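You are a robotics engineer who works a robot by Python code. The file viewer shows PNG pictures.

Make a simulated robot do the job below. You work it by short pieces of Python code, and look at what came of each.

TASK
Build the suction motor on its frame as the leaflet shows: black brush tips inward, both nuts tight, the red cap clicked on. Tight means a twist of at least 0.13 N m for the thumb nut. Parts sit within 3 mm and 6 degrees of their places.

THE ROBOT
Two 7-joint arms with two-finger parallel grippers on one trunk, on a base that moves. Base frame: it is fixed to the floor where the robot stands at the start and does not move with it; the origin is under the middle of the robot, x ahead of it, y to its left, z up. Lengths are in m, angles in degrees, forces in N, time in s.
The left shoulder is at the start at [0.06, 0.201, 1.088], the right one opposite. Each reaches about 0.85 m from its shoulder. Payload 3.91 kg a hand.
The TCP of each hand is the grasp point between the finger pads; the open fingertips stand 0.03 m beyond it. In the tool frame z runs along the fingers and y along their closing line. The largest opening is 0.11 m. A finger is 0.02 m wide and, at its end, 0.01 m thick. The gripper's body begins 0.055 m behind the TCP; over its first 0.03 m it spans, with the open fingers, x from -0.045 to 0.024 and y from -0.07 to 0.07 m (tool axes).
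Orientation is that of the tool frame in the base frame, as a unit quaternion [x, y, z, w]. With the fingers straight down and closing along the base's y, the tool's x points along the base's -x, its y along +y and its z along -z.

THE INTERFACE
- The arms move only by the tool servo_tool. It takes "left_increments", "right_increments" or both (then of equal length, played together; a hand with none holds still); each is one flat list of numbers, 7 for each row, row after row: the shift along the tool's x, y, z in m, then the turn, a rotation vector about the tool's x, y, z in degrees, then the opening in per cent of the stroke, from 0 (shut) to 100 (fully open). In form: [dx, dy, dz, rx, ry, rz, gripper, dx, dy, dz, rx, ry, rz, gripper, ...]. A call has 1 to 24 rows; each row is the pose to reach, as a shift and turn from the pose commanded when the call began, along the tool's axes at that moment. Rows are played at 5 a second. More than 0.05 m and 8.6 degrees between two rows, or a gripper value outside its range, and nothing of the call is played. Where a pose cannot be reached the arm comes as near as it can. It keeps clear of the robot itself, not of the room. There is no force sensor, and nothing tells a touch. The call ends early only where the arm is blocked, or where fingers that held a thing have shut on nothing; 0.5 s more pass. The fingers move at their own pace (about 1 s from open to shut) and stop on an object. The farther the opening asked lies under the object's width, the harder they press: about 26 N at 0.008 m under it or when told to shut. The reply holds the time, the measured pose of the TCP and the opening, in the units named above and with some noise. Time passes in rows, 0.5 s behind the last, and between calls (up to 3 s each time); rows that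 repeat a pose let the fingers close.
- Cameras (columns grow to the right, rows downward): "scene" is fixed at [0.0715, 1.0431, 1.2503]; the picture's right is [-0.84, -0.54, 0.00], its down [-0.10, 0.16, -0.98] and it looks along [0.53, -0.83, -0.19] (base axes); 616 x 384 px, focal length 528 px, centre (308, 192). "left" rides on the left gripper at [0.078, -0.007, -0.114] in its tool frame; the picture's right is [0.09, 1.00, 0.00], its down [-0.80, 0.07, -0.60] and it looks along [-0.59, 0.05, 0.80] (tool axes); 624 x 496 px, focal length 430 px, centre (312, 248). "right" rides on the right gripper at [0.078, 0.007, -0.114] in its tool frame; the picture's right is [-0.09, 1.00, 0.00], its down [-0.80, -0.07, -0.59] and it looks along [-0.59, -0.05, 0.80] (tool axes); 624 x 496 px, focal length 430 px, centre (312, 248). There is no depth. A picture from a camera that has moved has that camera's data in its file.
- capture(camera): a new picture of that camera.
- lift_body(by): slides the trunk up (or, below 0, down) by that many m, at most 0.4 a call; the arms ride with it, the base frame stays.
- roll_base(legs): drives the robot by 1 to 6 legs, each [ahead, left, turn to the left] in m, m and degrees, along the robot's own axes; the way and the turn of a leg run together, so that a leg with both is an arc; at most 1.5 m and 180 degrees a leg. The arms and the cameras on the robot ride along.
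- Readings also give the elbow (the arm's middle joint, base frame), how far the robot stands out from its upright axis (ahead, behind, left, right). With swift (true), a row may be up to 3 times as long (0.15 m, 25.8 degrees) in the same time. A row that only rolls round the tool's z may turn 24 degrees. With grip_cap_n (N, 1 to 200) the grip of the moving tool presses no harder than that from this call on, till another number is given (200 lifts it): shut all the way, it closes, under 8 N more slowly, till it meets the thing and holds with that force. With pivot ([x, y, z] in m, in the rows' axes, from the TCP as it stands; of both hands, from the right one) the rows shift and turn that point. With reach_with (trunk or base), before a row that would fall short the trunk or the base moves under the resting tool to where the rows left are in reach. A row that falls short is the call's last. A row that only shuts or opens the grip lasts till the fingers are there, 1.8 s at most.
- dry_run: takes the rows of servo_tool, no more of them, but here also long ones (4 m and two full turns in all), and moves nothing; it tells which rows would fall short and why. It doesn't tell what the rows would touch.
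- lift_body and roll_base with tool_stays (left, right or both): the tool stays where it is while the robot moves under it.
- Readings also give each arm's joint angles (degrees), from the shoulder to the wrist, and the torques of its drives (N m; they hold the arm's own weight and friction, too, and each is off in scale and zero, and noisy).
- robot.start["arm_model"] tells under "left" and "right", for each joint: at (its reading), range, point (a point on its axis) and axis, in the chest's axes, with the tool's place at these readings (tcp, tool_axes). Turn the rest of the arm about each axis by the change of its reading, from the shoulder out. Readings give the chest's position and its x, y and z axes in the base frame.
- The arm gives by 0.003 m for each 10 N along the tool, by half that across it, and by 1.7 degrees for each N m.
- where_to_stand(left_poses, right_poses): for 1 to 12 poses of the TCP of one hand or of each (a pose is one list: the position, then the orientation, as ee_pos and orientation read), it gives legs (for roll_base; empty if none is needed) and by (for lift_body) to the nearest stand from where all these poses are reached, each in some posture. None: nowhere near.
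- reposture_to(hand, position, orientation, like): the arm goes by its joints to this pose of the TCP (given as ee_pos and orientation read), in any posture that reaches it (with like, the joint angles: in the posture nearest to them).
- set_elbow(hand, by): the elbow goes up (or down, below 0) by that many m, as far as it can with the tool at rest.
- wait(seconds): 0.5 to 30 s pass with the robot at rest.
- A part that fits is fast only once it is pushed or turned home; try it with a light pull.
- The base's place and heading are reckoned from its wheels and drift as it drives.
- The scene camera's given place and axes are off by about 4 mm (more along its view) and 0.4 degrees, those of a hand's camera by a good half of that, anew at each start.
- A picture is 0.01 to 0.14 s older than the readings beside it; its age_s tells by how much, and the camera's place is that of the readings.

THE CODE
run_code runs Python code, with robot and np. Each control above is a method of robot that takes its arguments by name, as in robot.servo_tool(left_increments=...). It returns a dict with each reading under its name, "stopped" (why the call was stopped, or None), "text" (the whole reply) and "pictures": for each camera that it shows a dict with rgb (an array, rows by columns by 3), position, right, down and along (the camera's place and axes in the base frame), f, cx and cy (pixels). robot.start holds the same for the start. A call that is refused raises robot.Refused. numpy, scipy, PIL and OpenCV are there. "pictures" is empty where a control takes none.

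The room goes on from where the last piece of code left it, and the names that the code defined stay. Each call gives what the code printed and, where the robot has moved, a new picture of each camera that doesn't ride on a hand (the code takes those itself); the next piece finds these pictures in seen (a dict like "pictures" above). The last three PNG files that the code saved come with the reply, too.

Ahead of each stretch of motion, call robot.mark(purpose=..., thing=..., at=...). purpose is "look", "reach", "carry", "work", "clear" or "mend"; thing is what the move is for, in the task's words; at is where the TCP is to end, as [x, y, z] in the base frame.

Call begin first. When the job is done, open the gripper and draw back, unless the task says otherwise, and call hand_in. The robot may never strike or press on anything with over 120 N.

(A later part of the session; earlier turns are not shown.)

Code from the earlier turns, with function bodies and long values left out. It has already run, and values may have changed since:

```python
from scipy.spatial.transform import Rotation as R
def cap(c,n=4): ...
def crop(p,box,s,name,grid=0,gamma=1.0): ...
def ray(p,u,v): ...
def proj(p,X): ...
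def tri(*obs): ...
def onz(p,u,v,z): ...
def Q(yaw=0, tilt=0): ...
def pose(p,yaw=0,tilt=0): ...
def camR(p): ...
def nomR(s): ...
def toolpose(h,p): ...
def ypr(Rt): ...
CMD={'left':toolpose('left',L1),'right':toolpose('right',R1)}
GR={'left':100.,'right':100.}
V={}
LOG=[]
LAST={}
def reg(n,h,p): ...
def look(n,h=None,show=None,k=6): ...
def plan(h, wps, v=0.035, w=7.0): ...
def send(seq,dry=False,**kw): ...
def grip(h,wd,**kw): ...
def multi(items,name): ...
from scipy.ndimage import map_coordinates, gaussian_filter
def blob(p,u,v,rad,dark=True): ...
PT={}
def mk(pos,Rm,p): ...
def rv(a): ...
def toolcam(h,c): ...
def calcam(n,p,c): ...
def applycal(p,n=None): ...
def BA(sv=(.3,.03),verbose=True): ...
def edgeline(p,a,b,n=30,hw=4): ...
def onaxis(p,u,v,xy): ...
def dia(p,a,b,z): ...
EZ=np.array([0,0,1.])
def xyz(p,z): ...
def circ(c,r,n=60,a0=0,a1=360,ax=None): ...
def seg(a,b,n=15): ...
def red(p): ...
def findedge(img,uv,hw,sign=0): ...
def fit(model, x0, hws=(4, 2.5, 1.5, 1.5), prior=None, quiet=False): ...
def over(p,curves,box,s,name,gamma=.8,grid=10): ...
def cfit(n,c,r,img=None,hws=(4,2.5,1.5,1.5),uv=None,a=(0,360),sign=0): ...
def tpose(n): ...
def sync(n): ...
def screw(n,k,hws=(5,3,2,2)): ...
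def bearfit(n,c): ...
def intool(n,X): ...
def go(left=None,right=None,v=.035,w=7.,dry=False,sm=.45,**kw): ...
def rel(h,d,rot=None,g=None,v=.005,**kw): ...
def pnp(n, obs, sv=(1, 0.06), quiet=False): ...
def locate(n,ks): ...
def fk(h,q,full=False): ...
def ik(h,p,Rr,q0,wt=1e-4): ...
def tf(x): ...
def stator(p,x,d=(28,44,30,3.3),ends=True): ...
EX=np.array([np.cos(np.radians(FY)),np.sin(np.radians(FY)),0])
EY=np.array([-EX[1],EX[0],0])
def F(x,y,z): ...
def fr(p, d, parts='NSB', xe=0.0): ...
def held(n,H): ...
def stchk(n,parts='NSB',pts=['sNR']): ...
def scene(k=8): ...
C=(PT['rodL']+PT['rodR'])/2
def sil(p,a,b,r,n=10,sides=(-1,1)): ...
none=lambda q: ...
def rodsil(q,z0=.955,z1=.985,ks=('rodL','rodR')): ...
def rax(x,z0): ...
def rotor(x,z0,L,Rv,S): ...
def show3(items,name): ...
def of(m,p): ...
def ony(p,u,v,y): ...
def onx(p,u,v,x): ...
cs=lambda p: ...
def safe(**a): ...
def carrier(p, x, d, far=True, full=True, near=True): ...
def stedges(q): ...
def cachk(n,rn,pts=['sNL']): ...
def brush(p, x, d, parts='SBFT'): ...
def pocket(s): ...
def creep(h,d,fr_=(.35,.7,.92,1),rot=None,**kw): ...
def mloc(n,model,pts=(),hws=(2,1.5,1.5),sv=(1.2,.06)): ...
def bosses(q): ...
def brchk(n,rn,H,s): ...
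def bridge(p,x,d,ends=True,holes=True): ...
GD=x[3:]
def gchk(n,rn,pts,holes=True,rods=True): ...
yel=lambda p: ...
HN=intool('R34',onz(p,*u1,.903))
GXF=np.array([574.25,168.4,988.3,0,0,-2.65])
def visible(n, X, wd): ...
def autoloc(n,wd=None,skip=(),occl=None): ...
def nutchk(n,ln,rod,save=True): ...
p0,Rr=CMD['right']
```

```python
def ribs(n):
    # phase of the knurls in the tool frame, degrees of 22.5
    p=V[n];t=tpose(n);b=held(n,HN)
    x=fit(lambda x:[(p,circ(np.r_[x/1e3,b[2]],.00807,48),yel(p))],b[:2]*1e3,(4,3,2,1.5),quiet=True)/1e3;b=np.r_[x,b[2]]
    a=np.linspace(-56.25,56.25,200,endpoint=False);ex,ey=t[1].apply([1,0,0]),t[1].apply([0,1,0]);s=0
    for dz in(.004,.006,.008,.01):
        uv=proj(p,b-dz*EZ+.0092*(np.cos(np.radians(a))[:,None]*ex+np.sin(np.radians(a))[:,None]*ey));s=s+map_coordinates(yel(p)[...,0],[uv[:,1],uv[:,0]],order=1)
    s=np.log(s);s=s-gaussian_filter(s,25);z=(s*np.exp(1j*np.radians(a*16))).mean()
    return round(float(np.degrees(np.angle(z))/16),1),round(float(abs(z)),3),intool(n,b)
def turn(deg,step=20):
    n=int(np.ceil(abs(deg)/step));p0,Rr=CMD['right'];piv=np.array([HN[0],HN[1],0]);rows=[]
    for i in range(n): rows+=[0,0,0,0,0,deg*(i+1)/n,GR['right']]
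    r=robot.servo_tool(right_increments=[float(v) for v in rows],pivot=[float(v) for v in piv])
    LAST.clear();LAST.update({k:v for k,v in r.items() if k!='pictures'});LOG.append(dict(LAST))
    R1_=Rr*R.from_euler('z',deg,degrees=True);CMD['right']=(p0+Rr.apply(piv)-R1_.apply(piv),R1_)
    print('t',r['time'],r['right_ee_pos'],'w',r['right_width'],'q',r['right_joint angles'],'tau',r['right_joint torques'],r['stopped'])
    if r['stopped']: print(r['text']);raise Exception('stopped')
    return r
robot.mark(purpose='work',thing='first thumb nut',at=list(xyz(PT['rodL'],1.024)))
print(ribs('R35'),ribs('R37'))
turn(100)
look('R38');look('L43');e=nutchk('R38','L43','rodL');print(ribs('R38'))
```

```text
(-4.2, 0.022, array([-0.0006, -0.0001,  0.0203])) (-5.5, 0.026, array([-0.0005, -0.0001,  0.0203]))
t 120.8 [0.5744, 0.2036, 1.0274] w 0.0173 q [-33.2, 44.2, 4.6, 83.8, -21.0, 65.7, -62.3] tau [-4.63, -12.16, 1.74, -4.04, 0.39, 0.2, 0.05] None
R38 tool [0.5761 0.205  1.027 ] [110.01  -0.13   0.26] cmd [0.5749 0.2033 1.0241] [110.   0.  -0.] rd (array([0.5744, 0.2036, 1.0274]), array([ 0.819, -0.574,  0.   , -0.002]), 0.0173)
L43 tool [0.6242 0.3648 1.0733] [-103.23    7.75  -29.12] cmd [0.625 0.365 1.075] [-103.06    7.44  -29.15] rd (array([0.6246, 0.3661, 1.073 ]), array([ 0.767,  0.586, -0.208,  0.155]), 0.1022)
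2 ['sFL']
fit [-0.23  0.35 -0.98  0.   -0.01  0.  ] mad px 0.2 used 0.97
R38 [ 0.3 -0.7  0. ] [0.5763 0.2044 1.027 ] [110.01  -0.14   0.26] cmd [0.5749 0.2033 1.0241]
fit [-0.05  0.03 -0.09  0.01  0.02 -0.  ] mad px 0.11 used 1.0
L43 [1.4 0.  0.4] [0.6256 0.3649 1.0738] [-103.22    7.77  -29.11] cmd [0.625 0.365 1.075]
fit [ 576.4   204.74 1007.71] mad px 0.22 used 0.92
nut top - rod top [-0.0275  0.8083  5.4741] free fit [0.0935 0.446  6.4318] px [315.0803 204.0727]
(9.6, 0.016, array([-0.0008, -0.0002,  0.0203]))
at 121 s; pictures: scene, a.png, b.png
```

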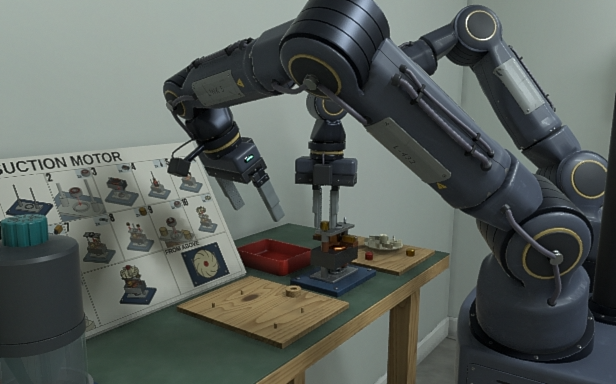

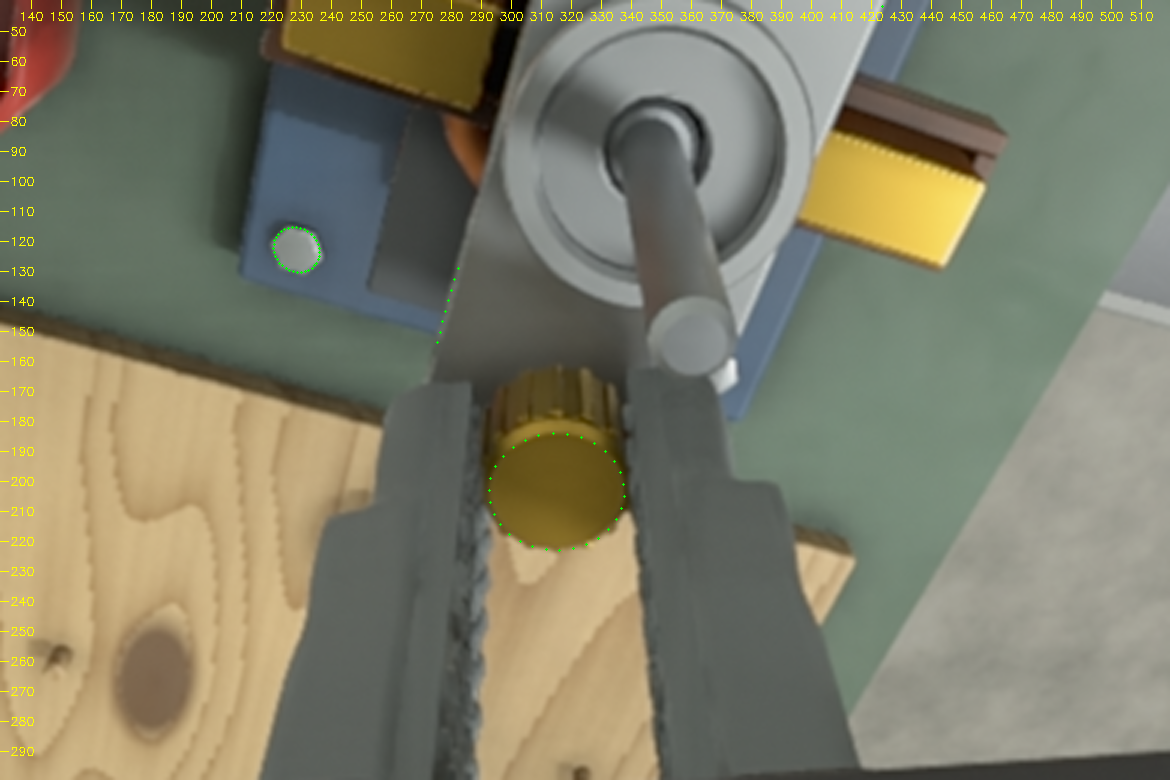

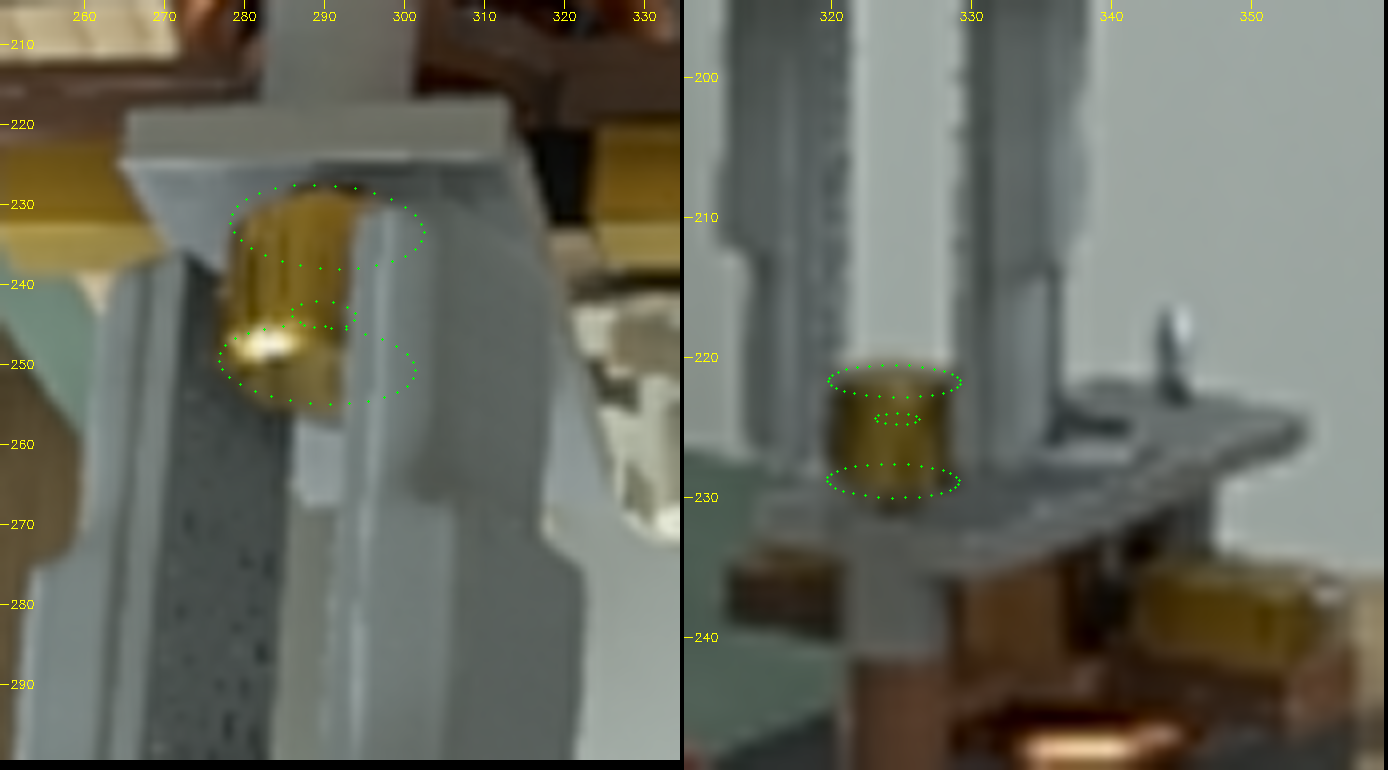

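```python
r=turn(110);print([l for l in r['text'].split('\n') if 'allow' in l])
look('R39');look('L44');e=nutchk('R39','L44','rodL',False);print(ribs('R39'))
if abs(LAST['right_joint torques'][6])<.15:
    r=turn(100);print([l for l in r['text'].split('\n') if 'allow' in l])
    look('R40');look('L45');e=nutchk('R40','L45','rodL');print(ribs('R40'))
multi([(V[n],(285,155,345,230),6,10,.6) for n in('R37','R38','R39','R40') if n in V],'c.png')
```

```text
t 122.4 [0.5759, 0.2053, 1.0266] w 0.0173 q [-50.2, 46.2, -21.8, 83.6, -1.6, 63.4, 34.3] tau [-5.63, -11.27, 1.62, -4.19, 0.96, 0.14, 0.03] None
["right joints allow a turn about the tool's z of: [180.0, -240.0]"]
R39 tool [0.5772 0.2051 1.0268] [-0.37 -0.25 -0.18] cmd [0.5742 0.2041 1.0241] [ 0.  0. -0.] rd (array([0.5759, 0.2053, 1.0266]), array([ 0.003,  1.   , -0.001,  0.002]), 0.0173)
L44 tool [0.6242 0.3645 1.0733] [-103.24    7.75  -29.11] cmd [0.625 0.365 1.075] [-103.06    7.44  -29.15] rd (array([0.6246, 0.3658, 1.073 ]), array([ 0.767,  0.586, -0.208,  0.155]), 0.1022)
8 ['sNR']
fit [-0.17  0.3   0.6   0.   -0.01  0.01] mad px 0.1 used 0.96
R39 [-0.7 -1.2 -0.9] [0.5765 0.2039 1.0259] [-0.37 -0.26 -0.18] cmd [0.5742 0.2041 1.0241]
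fit [ 0.   -0.2  -0.34  0.02  0.03 -0.  ] mad px 0.13 used 1.0
L44 [1.5 0.3 0.7] [0.6257 0.3648 1.074 ] [-103.22    7.78  -29.09] cmd [0.625 0.365 1.075]
fit [ 576.35  203.83 1007.75] mad px 0.29 used 0.9
nut top - rod top [ 0.9073 -0.5541  4.3205] free fit [ 0.0364 -0.4631  6.4718] px [315.1966 204.6179]
(-0.4, 0.006, array([-0.0009, -0.0002,  0.0203]))
t 123.7 [0.5759, 0.2053, 1.0263] w 0.0173 q [-63.8, 53.2, -45.9, 83.9, 19.5, 65.1, 118.8] tau [-3.77, -11.37, -1.15, -4.43, 0.25, 0.41, 0.06] None
["right joints allow a turn about the tool's z of: [80.0, -340.0]"]
R40 tool [0.5745 0.2046 1.0259] [-100.15   -0.13    0.01] cmd [0.575  0.2046 1.0241] [-100.    0.   -0.] rd (array([0.5759, 0.2053, 1.0263]), array([0.766, 0.643, 0.002, 0.001]), 0.0173)
L45 tool [0.6252 0.365  1.0738] [-103.19    7.69  -29.09] cmd [0.625 0.365 1.075] [-103.06    7.44  -29.15] rd (array([0.6238, 0.3659, 1.0736]), array([ 0.767,  0.586, -0.207,  0.156]), 0.1022)
0 ['sNL', 'sFL']
fit [0.19 0.07 0.3  0.   0.   0.16] mad px 0.2 used 1.0
R40 [ 2.2 -0.4  0.8] [0.5767 0.2041 1.0267] [-99.99  -0.13   0.01] cmd [0.575  0.2046 1.0241]
fit [ 0.03  0.26  0.3   0.    0.01 -0.01] mad px 0.19 used 1.0
L45 [0.  0.3 0.3] [0.6252 0.3653 1.0741] [-103.19    7.7   -29.09] cmd [0.625 0.365 1.075]
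fit [ 576.58  203.62 1007.19] mad px 0.3 used 0.94
nut top - rod top [ 0.2225 -0.7583  5.1867] free fit [ 0.267  -0.675   5.9106] px [315.2117 204.4267]
(-1.8, 0.007, array([-0.0009, -0.0001,  0.0203]))
at 124 s; pictures: scene, a.png, b.png, c.png
```

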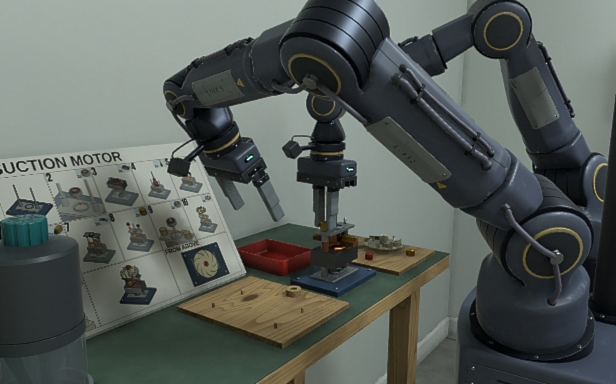

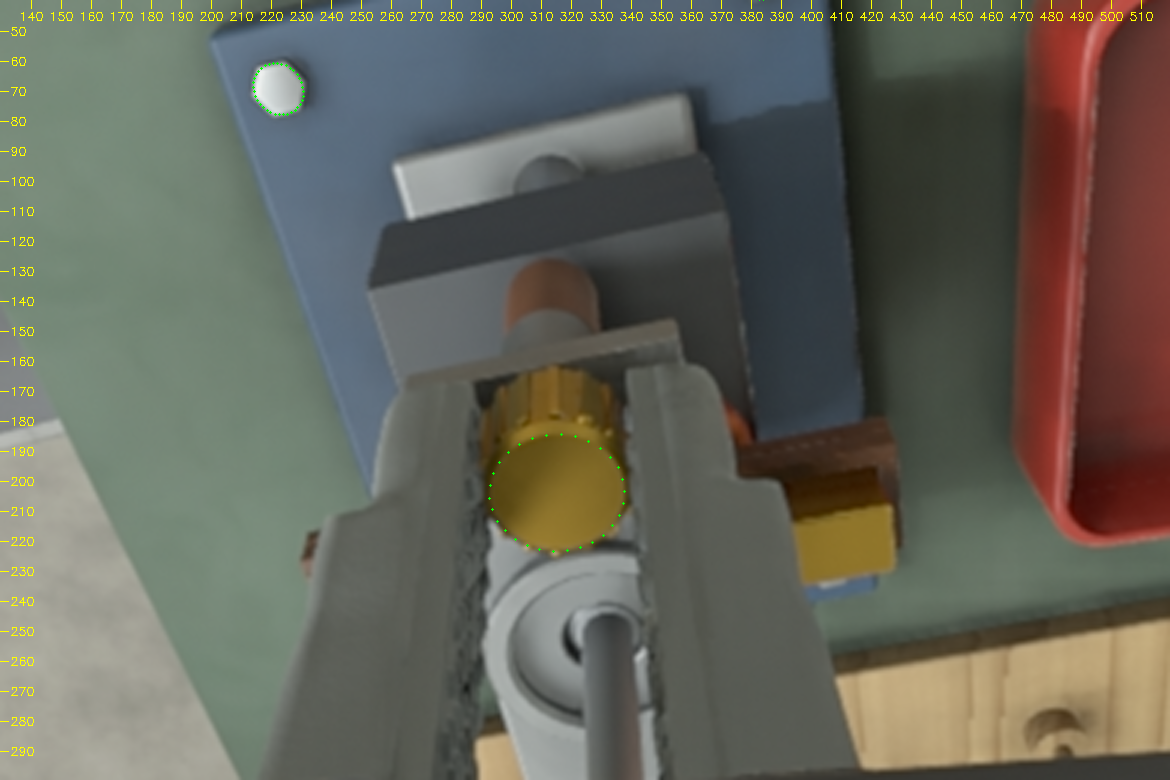

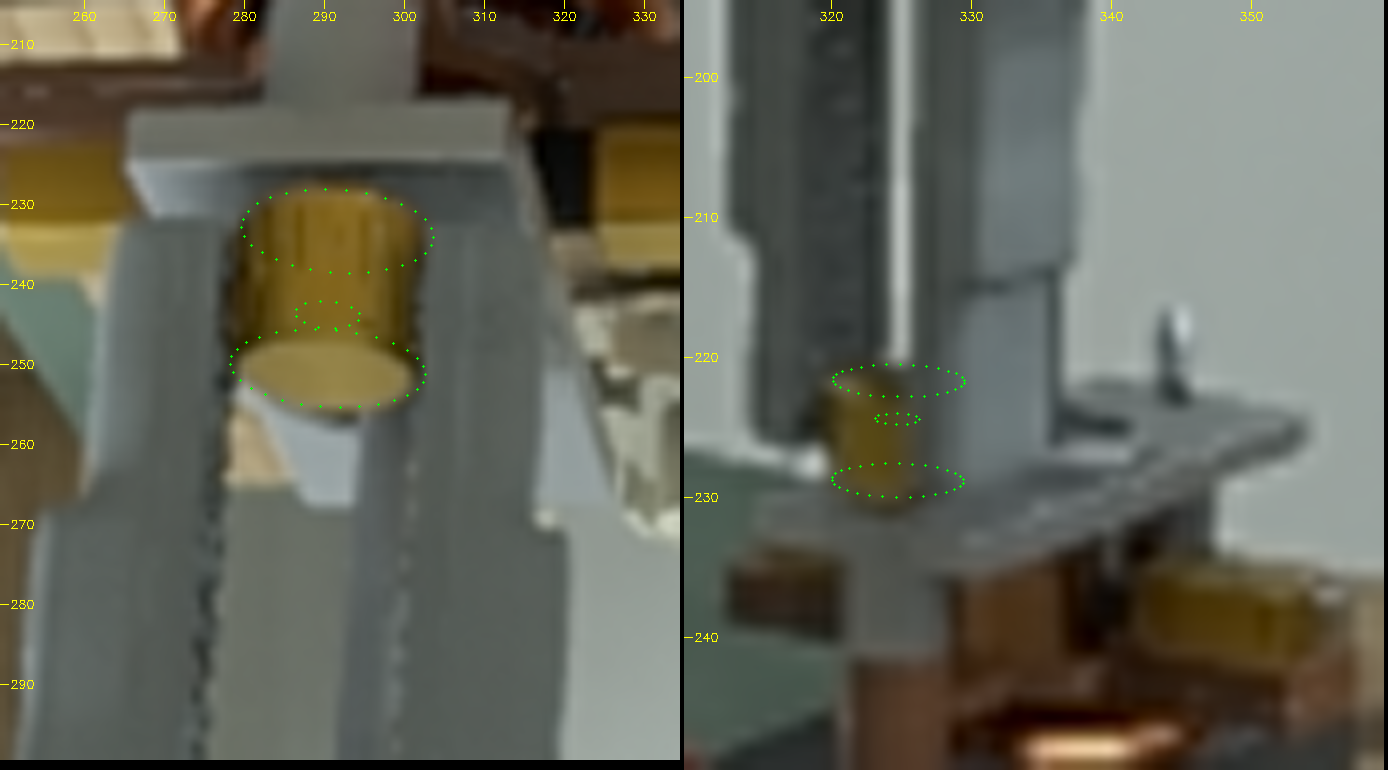

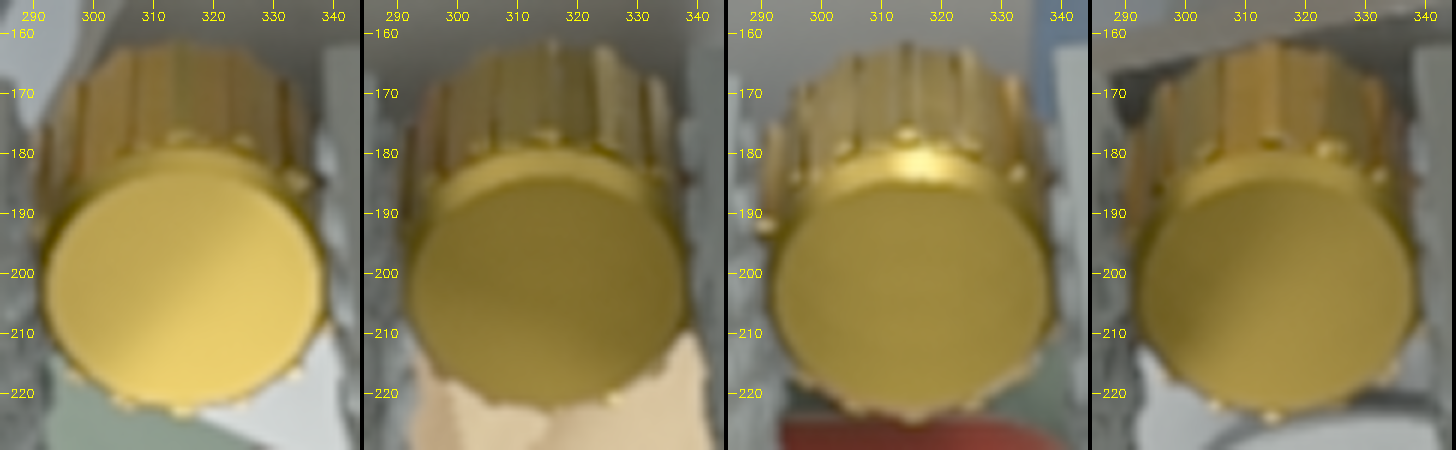

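```python
r=turn(46,23)
grip('right',.0235)
look('R41');look('L46');e=nutchk('R41','L46','rodL',False);print(ribs('R41'))
r=turn(-356,23.8);print([l for l in r['text'].split('\n') if 'allow' in l or 'elbow' in l])
look('R42');look('L47');e=nutchk('R42','L47','rodL');print(ribs('R42'))
multi([(V[n],(260,210,325,275),8,5,.7) for n in('L45','L46','L47')],'c.png')
```

```text
t 124.8 [0.5761, 0.2052, 1.0261] w 0.0173 q [-68.3, 58.2, -56.1, 83.6, 29.2, 68.3, 158.3] tau [-4.05, -12.27, -2.35, -4.39, 0.2, 0.21, 0.05] None
t 125.6 right [0.5736, 0.2047, 1.024] w 0.0234 q [-68.3, 58.3, -56.0, 83.8, 29.3, 68.1, 158.2] tau [-3.52, -13.41, -2.68, -5.64, 0.01, -0.01, 0.02]
R41 tool [0.5767 0.2043 1.0245] [-146.36    0.17    0.02] cmd [0.5754 0.2042 1.0241] [-146.    0.   -0.] rd (array([0.5736, 0.2047, 1.024 ]), array([ 0.957,  0.289, -0.002,  0.   ]), 0.0234)
L46 tool [0.6252 0.3648 1.0738] [-103.19    7.7   -29.08] cmd [0.625 0.365 1.075] [-103.06    7.44  -29.15] rd (array([0.6239, 0.3657, 1.0736]), array([ 0.767,  0.586, -0.208,  0.155]), 0.1022)
3 ['sNL', 'sFR']
fit [ 0.68  0.34 -0.28 -0.2   0.44 -0.06] mad px 0.11 used 1.0
R41 [-0.3 -0.2 -0.8] [0.5764 0.2041 1.0237] [-146.42    0.61   -0.18] cmd [0.5754 0.2042 1.0241]
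fit [ 0.06  0.03  0.14  0.01  0.01 -0.01] mad px 0.11 used 1.0
L46 [0.1 0.  0.1] [0.6253 0.3649 1.074 ] [-103.2     7.72  -29.07] cmd [0.625 0.365 1.075]
fit [ 575.97  203.58 1004.71] mad px 0.19 used 0.96
nut top - rod top [-0.7079 -0.4952  2.1656] free fit [-0.3402 -0.7087  3.4311] px [316.1773 204.935 ]
(-7.2, 0.035, array([-0.0012,  0.0002,  0.0203]))
t 129.1 [0.5735, 0.2043, 1.0257] w 0.0234 q [-19.9, 47.3, 26.0, 83.4, -36.2, 71.3, -151.8] tau [-5.14, -14.11, 3.25, -5.26, 0.02, 0.08, 0.01] None
['left_elbow: [0.3577, 0.5569, 1.3004]', 'right_elbow: [0.414, -0.0455, 1.3297]', "right joints allow a turn about the tool's z of: [360.0, -30.0]"]
R42 tool [0.5766 0.2049 1.0247] [-150.17    0.06   -0.18] cmd [0.5754 0.2042 1.0241] [-150.    0.   -0.] rd (array([0.5735, 0.2043, 1.0257]), array([ 0.966,  0.258, -0.002,  0.001]), 0.0234)
L47 tool [0.6253 0.3646 1.0738] [-103.19    7.69  -29.08] cmd [0.625 0.365 1.075] [-103.06    7.44  -29.15] rd (array([0.6239, 0.3655, 1.0736]), array([ 0.767,  0.586, -0.208,  0.155]), 0.1022)
5 ['sNL', 'sFR']
fit [ 0.71  0.26  0.22 -0.01  0.36  0.02] mad px 0.2 used 0.98
R42 [ 0.2 -1.2  0.2] [0.5768 0.2037 1.0249] [-150.15    0.42   -0.18] cmd [0.5754 0.2042 1.0241]
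fit [ 0.07  0.09  0.06  0.    0.01 -0.01] mad px 0.1 used 1.0
L47 [0.1 0.1 0.1] [0.6253 0.3647 1.0739] [-103.2     7.71  -29.08] cmd [0.625 0.365 1.075]
fit [ 575.59  203.31 1004.55] mad px 0.2 used 0.94
nut top - rod top [-0.2459 -0.8753  3.3546] free fit [-0.7197 -0.9828  3.276 ] px [314.8394 204.6399]
(-9.4, 0.02, array([-0.0011, -0.0003,  0.0203]))
at 129 s; pictures: scene, a.png, b.png, c.png
```

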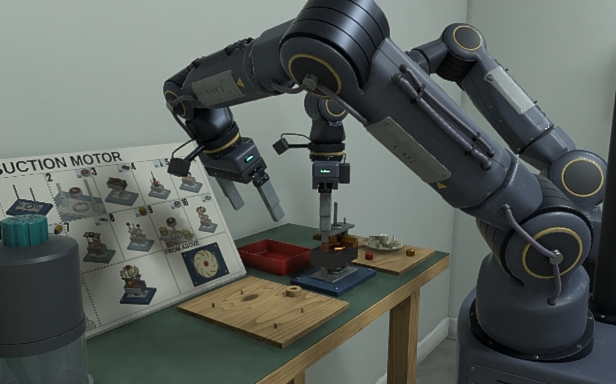

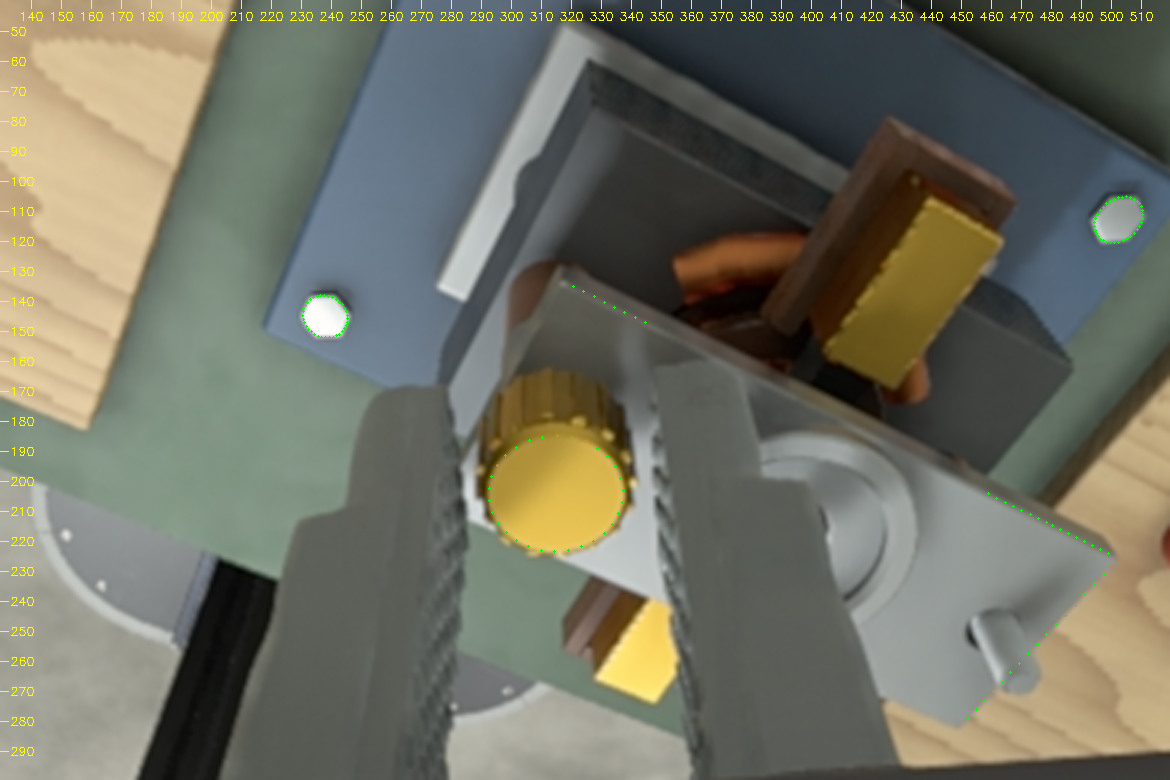

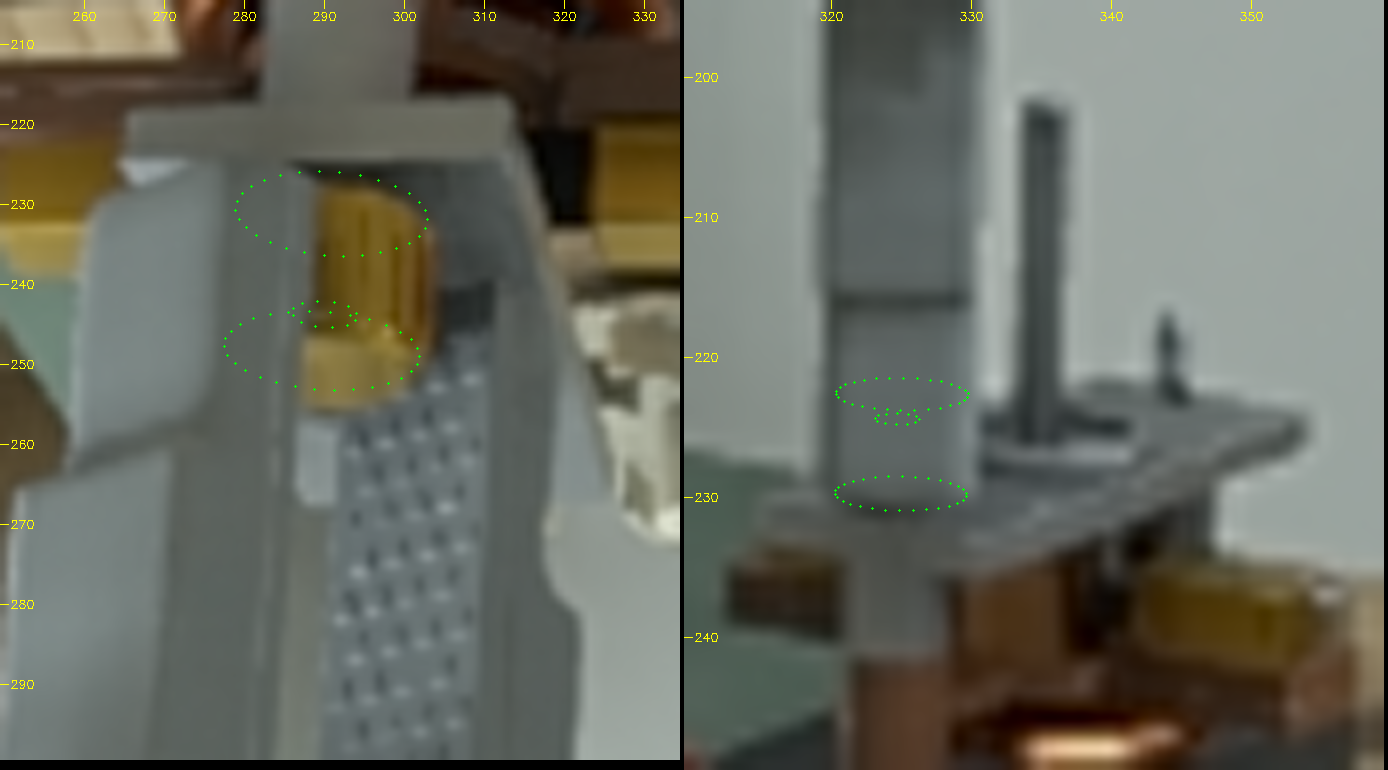

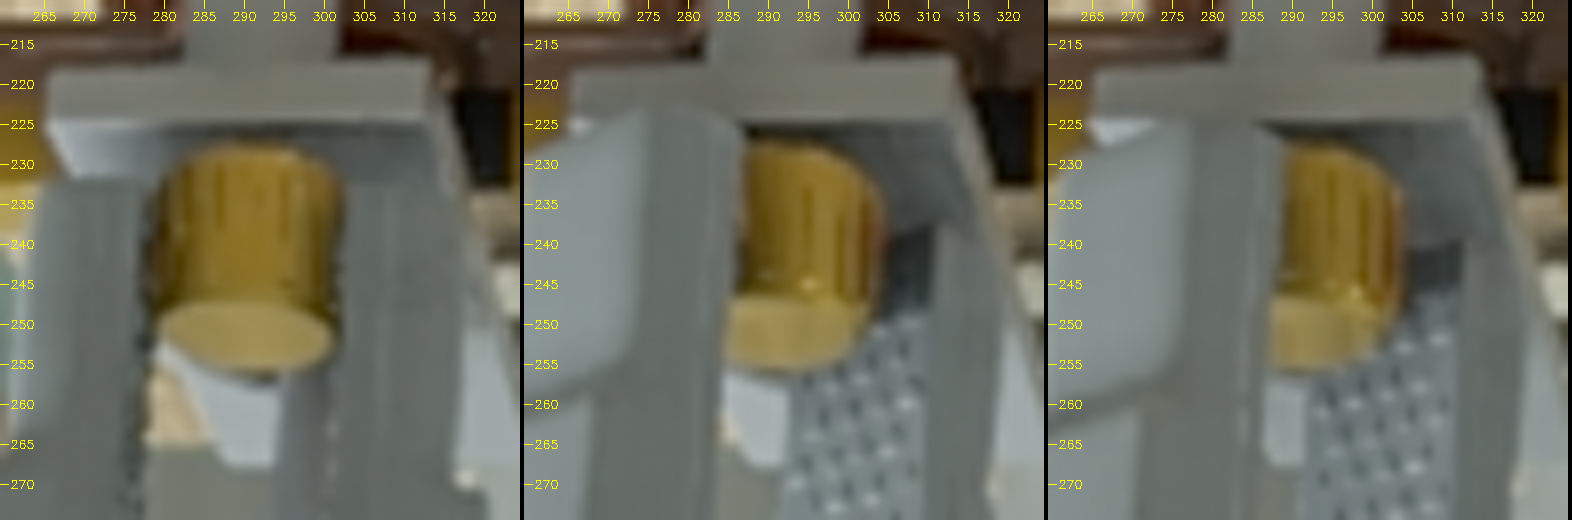

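```python
HN=np.array([-.0001,0,.0185]);cnt=[50]
def nuth(ln,rod):
    # height of the nut's top from the side camera
    q=V[ln];mloc(ln,none,['sNL','sFL','sFR']);return q
def snap(rod,save=False):
    cnt[0]+=1;n,ln='R%d'%cnt[0],'L%d'%cnt[0]
    import io,contextlib
    with contextlib.redirect_stdout(io.StringIO()):
        look(n);look(ln);e=nutchk(n,ln,rod,save)
    print(n,'tcp',tpose(n)[0],ypr(tpose(n)[1]).round(1),'raw z',V[n]['tp'][0][2].round(4));return n,ln
def sheet(ns,box=(260,210,325,275)):
    multi([(V[n],(285,155,345,230),6,10,.6) for n,l in ns],'a.png');multi([(V[l],box,6,10,.7) for n,l in ns],'b.png')
grip('right',0);ns=[snap('rodL')]
for d in(119,119,72,46):
    turn(d,23.9);ns.append(snap('rodL'))
    if abs(LAST['right_joint torques'][6])>.16: break
sheet(ns[:1]+ns[-3:] if len(ns)>4 else ns)
```

```text
t 130.0 right [0.574, 0.2035, 1.0257] w 0.0175 q [-19.7, 47.2, 26.1, 83.6, -36.1, 71.1, -151.9] tau [-5.22, -14.44, 3.61, -6.0, 0.07, -0.33, -0.04]
R51 tcp [0.5764 0.2038 1.0242] [-150.     0.5   -0.1] raw z 1.0239
t 131.5 [0.5742, 0.2039, 1.0254] w 0.0175 q [-35.3, 44.2, 1.0, 84.0, -18.3, 64.6, -45.0] tau [-3.53, -14.9, 0.89, -5.31, -0.23, 0.35, 0.07] None
R52 tcp [0.5765 0.2042 1.0251] [91.1  0.   0.4] raw z 1.0244
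t 133.0 [0.5759, 0.2036, 1.0242] w 0.0175 q [-53.6, 47.4, -27.7, 83.9, 3.5, 63.0, 58.5] tau [-5.01, -14.43, -0.29, -6.18, 0.18, 0.45, 0.06] None
R53 tcp [0.5766 0.204  1.0241] [-28.4  -0.2   0.1] raw z 1.0241
t 134.4 [0.5756, 0.2035, 1.0241] w 0.0175 q [-63.4, 53.2, -45.5, 83.8, 19.3, 65.1, 119.1] tau [-5.33, -15.03, -1.69, -7.41, 0.58, -0.29, 0.07] None
R54 tcp [0.5766 0.2038 1.0248] [-100.1    0.1    0. ] raw z 1.0233
t 135.2 [0.5755, 0.2036, 1.0241] w 0.0175 q [-68.0, 58.1, -55.6, 83.7, 29.1, 68.1, 158.5] tau [-4.63, -13.79, -2.88, -7.32, 0.47, -0.47, 0.03] None
R55 tcp [0.577  0.2037 1.0235] [-146.5    0.7    0.1] raw z 1.0238
at 135 s; pictures: scene, a.png, b.png
```

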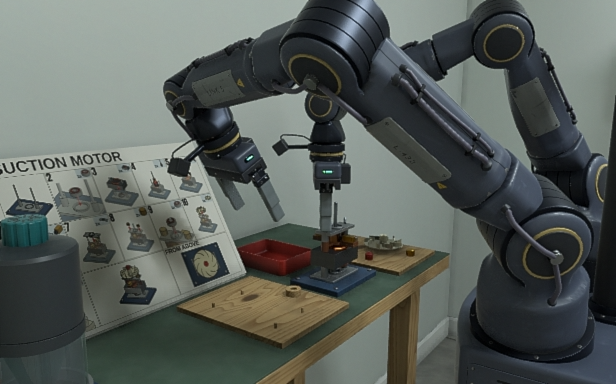

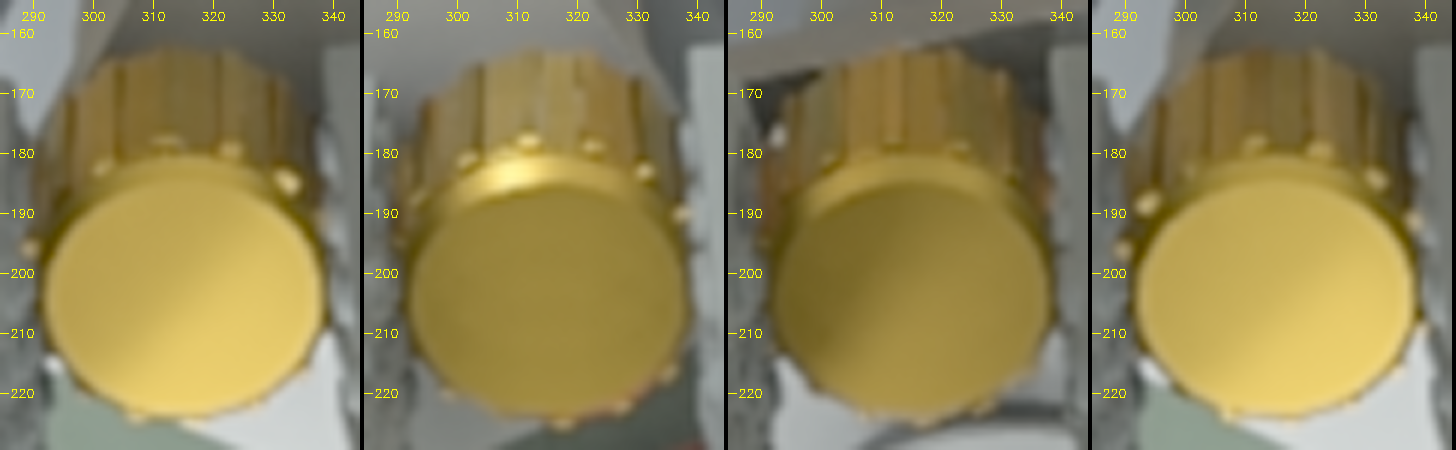

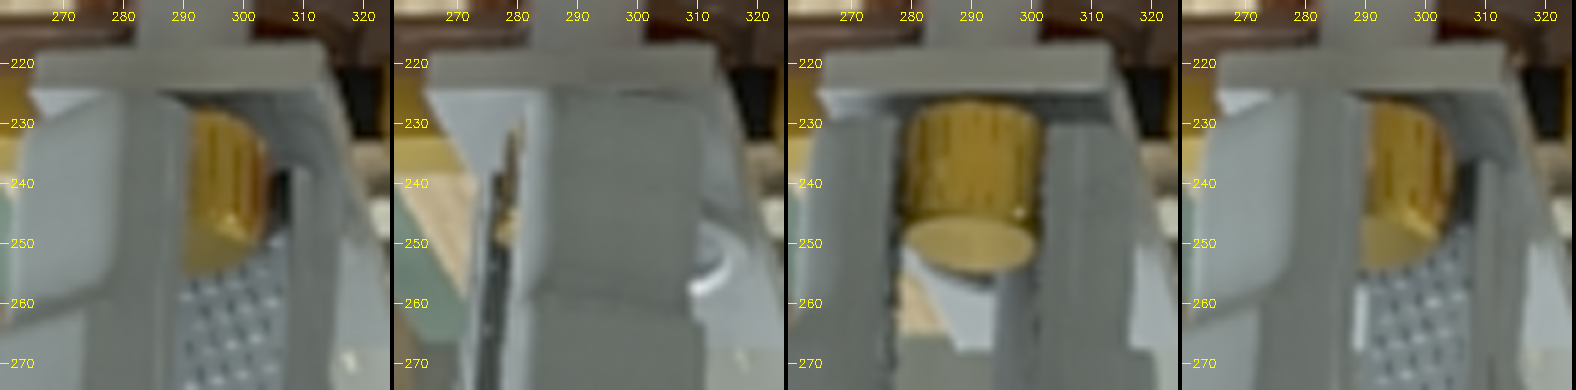

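```python
def topz(ln,rod,z0):
    q=V[ln];im=(q['rgb'][...,0]-q['rgb'][...,2])[...,None]
    return fit(lambda x:[(q,circ(xyz(PT[rod],x[0]/1e3),.0083,14,215,295),im)],[z0],(2,1.5),quiet=True)[0]
print(topz('L45','rodL',1006.5),topz('L54','rodL',1005.5))
def stroke(rod,parts=(310,46),back=356):
    grip('right',.0235);turn(-back,23.9);grip('right',0);ns=[snap(rod)]
    for d in parts:
        turn(d,23.9);ns.append(snap(rod))
        if abs(LAST['right_joint torques'][6])>.16: break
    sheet(ns[:1]+ns[-3:] if len(ns)>4 else ns);return ns
ns=stroke('rodL');print(topz(ns[1][1],'rodL',1004.7))
```

```text
1007.3379952724686 1006.5163902874708
t 136.9 right [0.5758, 0.2033, 1.0246] w 0.0233 q [-67.9, 58.0, -55.6, 83.6, 28.9, 68.3, 158.1] tau [-3.41, -13.7, -2.77, -5.16, -0.02, -0.01, -0.04]
t 140.5 [0.5734, 0.2048, 1.0257] w 0.0233 q [-19.1, 47.6, 27.4, 83.5, -37.2, 71.8, -151.1] tau [-4.53, -13.92, 3.66, -5.17, 0.12, 0.07, -0.02] None
t 141.3 right [0.5742, 0.2037, 1.0246] w 0.0175 q [-18.8, 47.4, 27.5, 83.8, -37.1, 71.5, -151.2] tau [-5.29, -13.1, 3.4, -5.26, 0.08, -0.23, -0.04]
R56 tcp [0.5756 0.2033 1.0247] [-150.     0.4   -0.1] raw z 1.0248
t 144.4 [0.5767, 0.2049, 1.0254] w 0.0171 q [-63.3, 52.9, -45.0, 83.9, 18.7, 64.9, 119.8] tau [-4.36, -13.71, -1.65, -5.82, 0.09, 0.61, 0.03] None
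R57 tcp [0.5766 0.2045 1.0252] [-100.4   -0.1   -0. ] raw z 1.025
t 145.1 [0.5769, 0.2047, 1.0254] w 0.0171 q [-68.4, 58.2, -56.1, 84.0, 29.5, 67.8, 157.9] tau [-3.91, -13.47, -2.27, -5.34, 0.25, 0.68, 0.05] None
R58 tcp [0.5771 0.2039 1.024 ] [-146.3    0.3    0.1] raw z 1.0253
1005.5170685119781
at 145 s; pictures: scene, a.png, b.png
```

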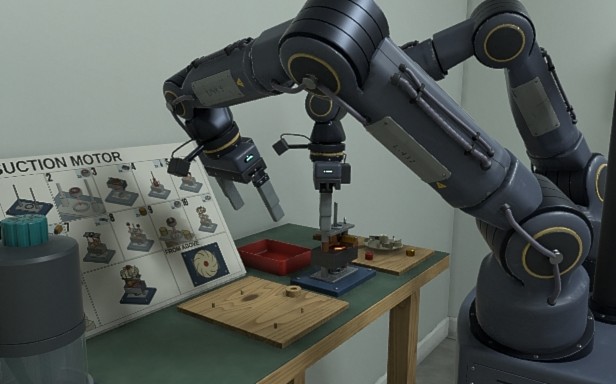

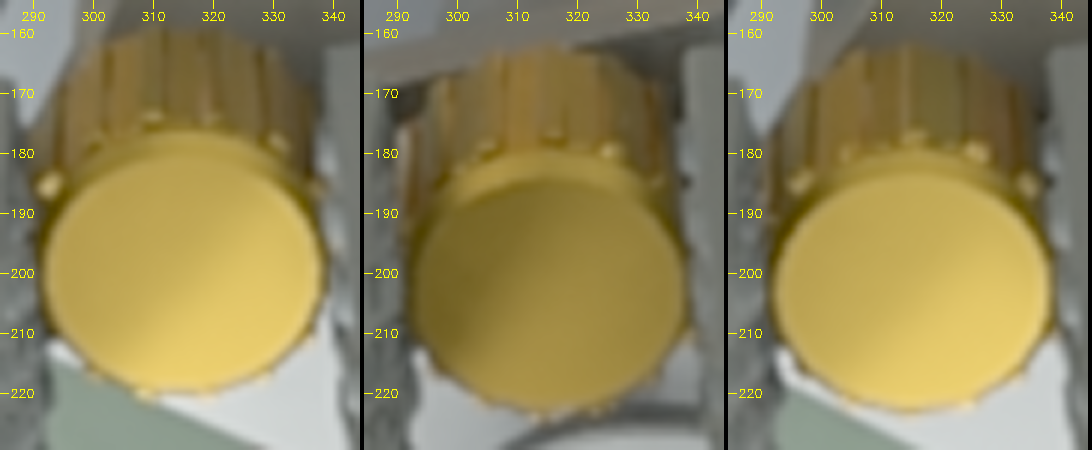

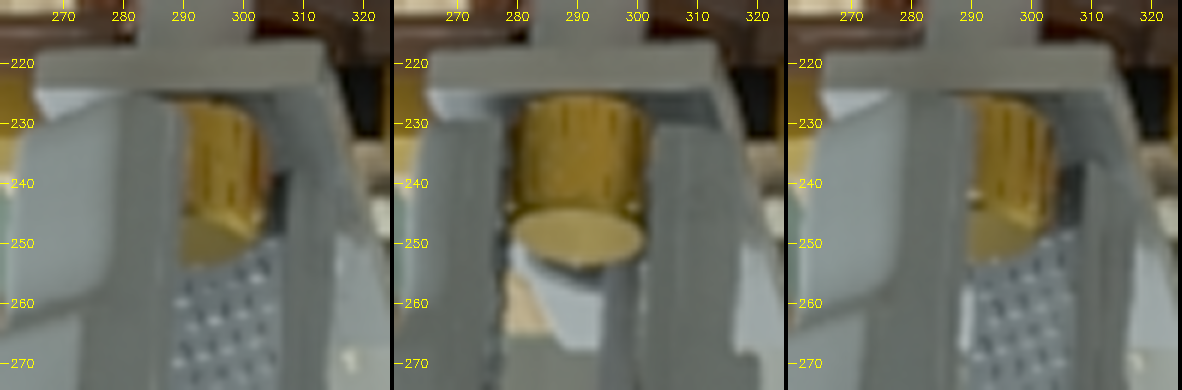

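```python
ns=stroke('rodL',(167,143,46));print([topz(l,'rodL',1004.5) for n,l in ns[2:3]])
```

```text
t 146.1 right [0.5746, 0.2034, 1.0262] w 0.0242 q [-68.5, 58.1, -56.1, 84.0, 29.4, 68.0, 158.0] tau [-3.43, -13.33, -2.66, -5.46, 0.01, -0.01, 0.01]
t 149.7 [0.574, 0.2044, 1.0247] w 0.0242 q [-19.1, 47.4, 27.3, 83.6, -37.0, 71.6, -151.5] tau [-4.97, -14.13, 3.54, -5.24, -0.04, 0.08, -0.02] None
t 150.6 right [0.5736, 0.204, 1.025] w 0.017 q [-19.1, 47.2, 27.2, 83.9, -37.0, 71.3, -151.0] tau [-4.38, -13.49, 3.31, -4.42, -0.04, -0.22, 0.05]
R59 tcp [0.5758 0.2035 1.025 ] [-150.3    0.3   -0.1] raw z 1.0244
t 152.4 [0.5758, 0.2055, 1.0254] w 0.017 q [-42.5, 44.6, -10.0, 84.0, -10.2, 63.2, -2.5] tau [-3.56, -14.31, -0.04, -4.4, -0.2, 1.08, 0.04] None
R60 tcp [0.577  0.2044 1.0246] [42.4 -0.1  0.5] raw z 1.0242
t 153.9 [0.5754, 0.2029, 1.0246] w 0.017 q [-63.1, 52.5, -44.7, 84.3, 18.5, 64.5, 119.5] tau [-3.26, -13.37, -1.92, -6.04, 0.04, 0.29, 0.05] None
R61 tcp [0.5763 0.2031 1.0253] [-100.1   -0.3    0.3] raw z 1.0244
t 154.8 [0.575, 0.2033, 1.0246] w 0.017 q [-68.4, 58.0, -55.9, 84.1, 29.3, 67.9, 158.0] tau [-4.3, -13.02, -2.42, -5.36, -0.16, 0.45, 0.05] None
R62 tcp [0.5762 0.2032 1.0241] [-146.2    0.4    0.2] raw z 1.0246
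[np.float64(1004.6140924512445)]
at 155 s; pictures: scene, a.png, b.png
```

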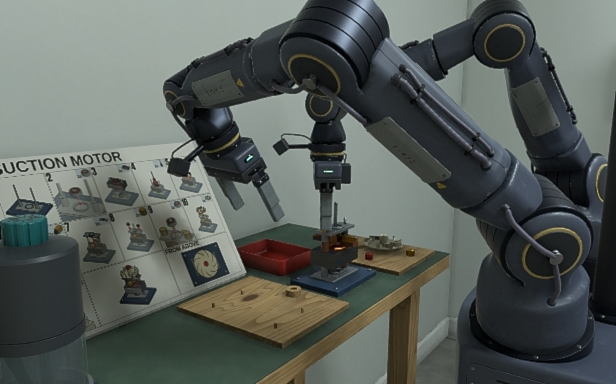

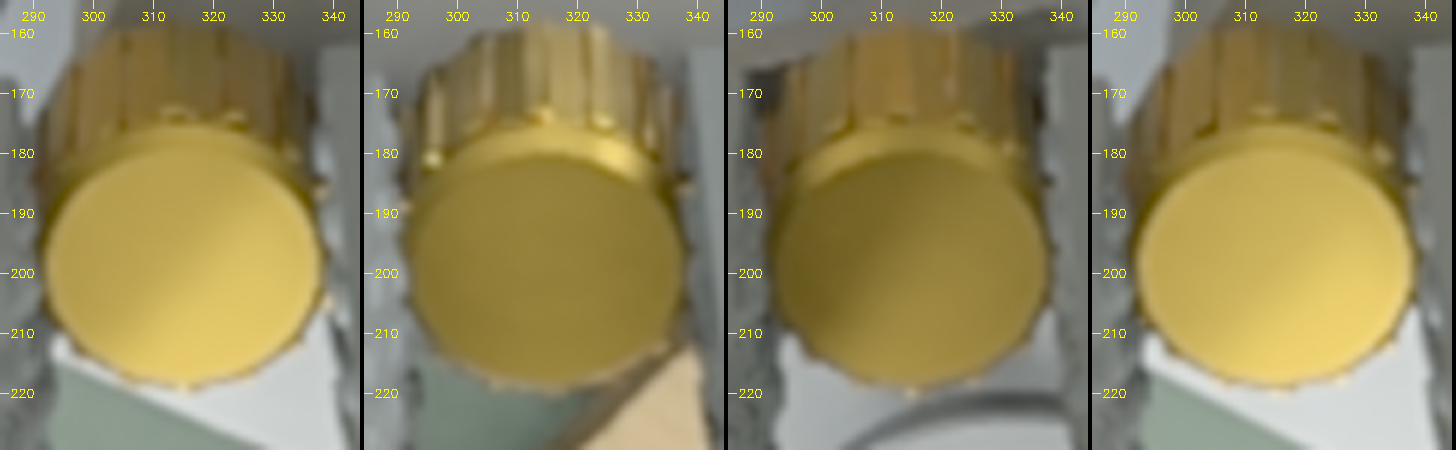

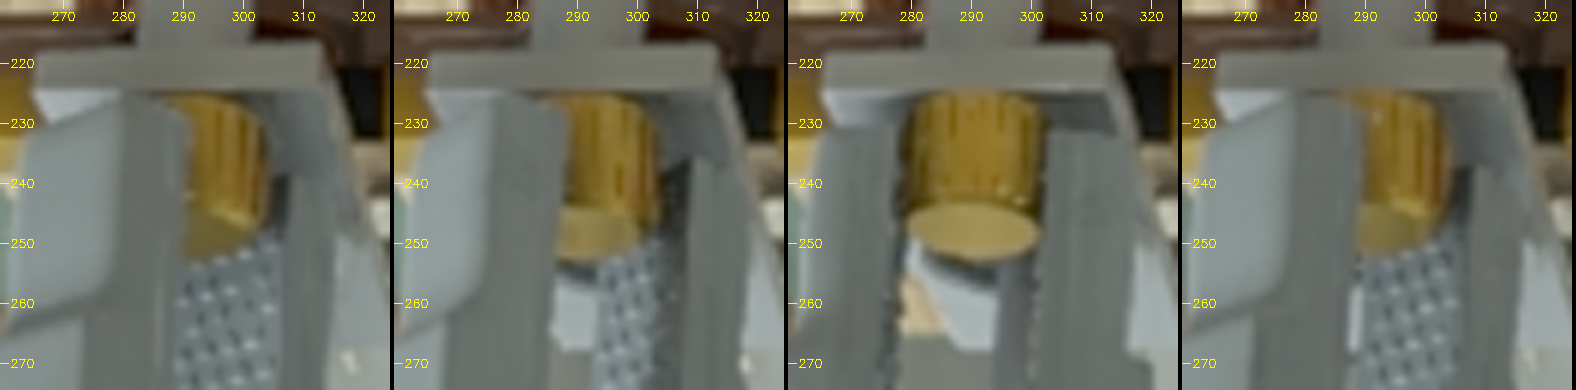

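```python
def stroke(rod,parts=(310,46),back=356,shift=None):
    grip('right',.0235);turn(-back,23.9)
    if shift is None: grip('right',0)
    else:
        p0,Rr=CMD['right'];send({'right':[(p0+shift,Rr,GR['right']),(p0+shift,Rr,0)]})
    ns=[snap(rod)]
    for d in parts:
        turn(d,23.9);ns.append(snap(rod))
        if abs(LAST['right_joint torques'][6])>.16: break
    sheet(ns[:1]+ns[-3:] if len(ns)>4 else ns);return ns
ns=stroke('rodL',(119,95,96,46),shift=np.array([.0003,.0005,-.0005]));print([topz(l,'rodL',1004) for n,l in ns[1:]])
```

```text
t 155.8 right [0.575, 0.203, 1.025] w 0.0239 q [-68.3, 58.0, -55.9, 83.9, 29.2, 68.1, 158.0] tau [-3.6, -12.97, -2.63, -5.4, 0.05, -0.04, 0.02]
t 159.3 [0.5748, 0.2048, 1.0258] w 0.0239 q [-19.0, 47.2, 27.3, 83.9, -36.9, 71.1, -151.5] tau [-4.47, -13.93, 3.73, -5.06, 0.13, 0.05, 0.0] None
t 160.3 right [0.5753, 0.2046, 1.0259] w 0.0166 q [-19.1, 47.3, 27.2, 83.8, -36.9, 71.3, -151.4] tau [-4.95, -13.71, 3.55, -3.52, 0.39, 0.15, 0.03]
R63 tcp [0.5763 0.2037 1.0246] [-150.     0.3   -0. ] raw z 1.0244
t 161.8 [0.5754, 0.2037, 1.0233] w 0.0169 q [-34.8, 44.2, 2.0, 84.1, -19.2, 64.8, -44.2] tau [-4.62, -14.35, 1.95, -5.02, 0.28, 0.29, 0.11] None
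R64 tcp [0.5762 0.2036 1.0245] [90.9 -0.2  0.2] raw z 1.0237
t 163.0 [0.5741, 0.2042, 1.0244] w 0.017 q [-49.4, 46.0, -20.8, 83.9, -2.0, 63.2, 38.2] tau [-3.25, -13.65, 0.19, -6.11, -0.12, 0.11, 0.09] None
R65 tcp [0.575  0.2038 1.0241] [-4.1  0.1  0.1] raw z 1.0248
t 164.4 [0.5748, 0.2042, 1.0253] w 0.017 q [-63.1, 52.7, -44.7, 83.7, 18.4, 65.2, 119.5] tau [-4.33, -13.26, -1.52, -4.93, 0.11, 0.33, 0.14] None
R66 tcp [0.5766 0.2038 1.0261] [-100.1    0.1    0. ] raw z 1.0261
t 165.3 [0.5749, 0.2044, 1.025] w 0.0169 q [-67.8, 57.6, -54.9, 83.5, 28.2, 68.1, 158.7] tau [-2.48, -12.32, -2.57, -5.43, -0.07, -0.18, 0.14] None
R67 tcp [0.577  0.2038 1.0249] [-146.1    0.5    0. ] raw z 1.0241
[np.float64(1004.1774492214294), np.float64(1003.946300430227), np.float64(1004.3987306598957), np.float64(1003.9593846646583)]
at 165 s; pictures: scene, a.png, b.png
```

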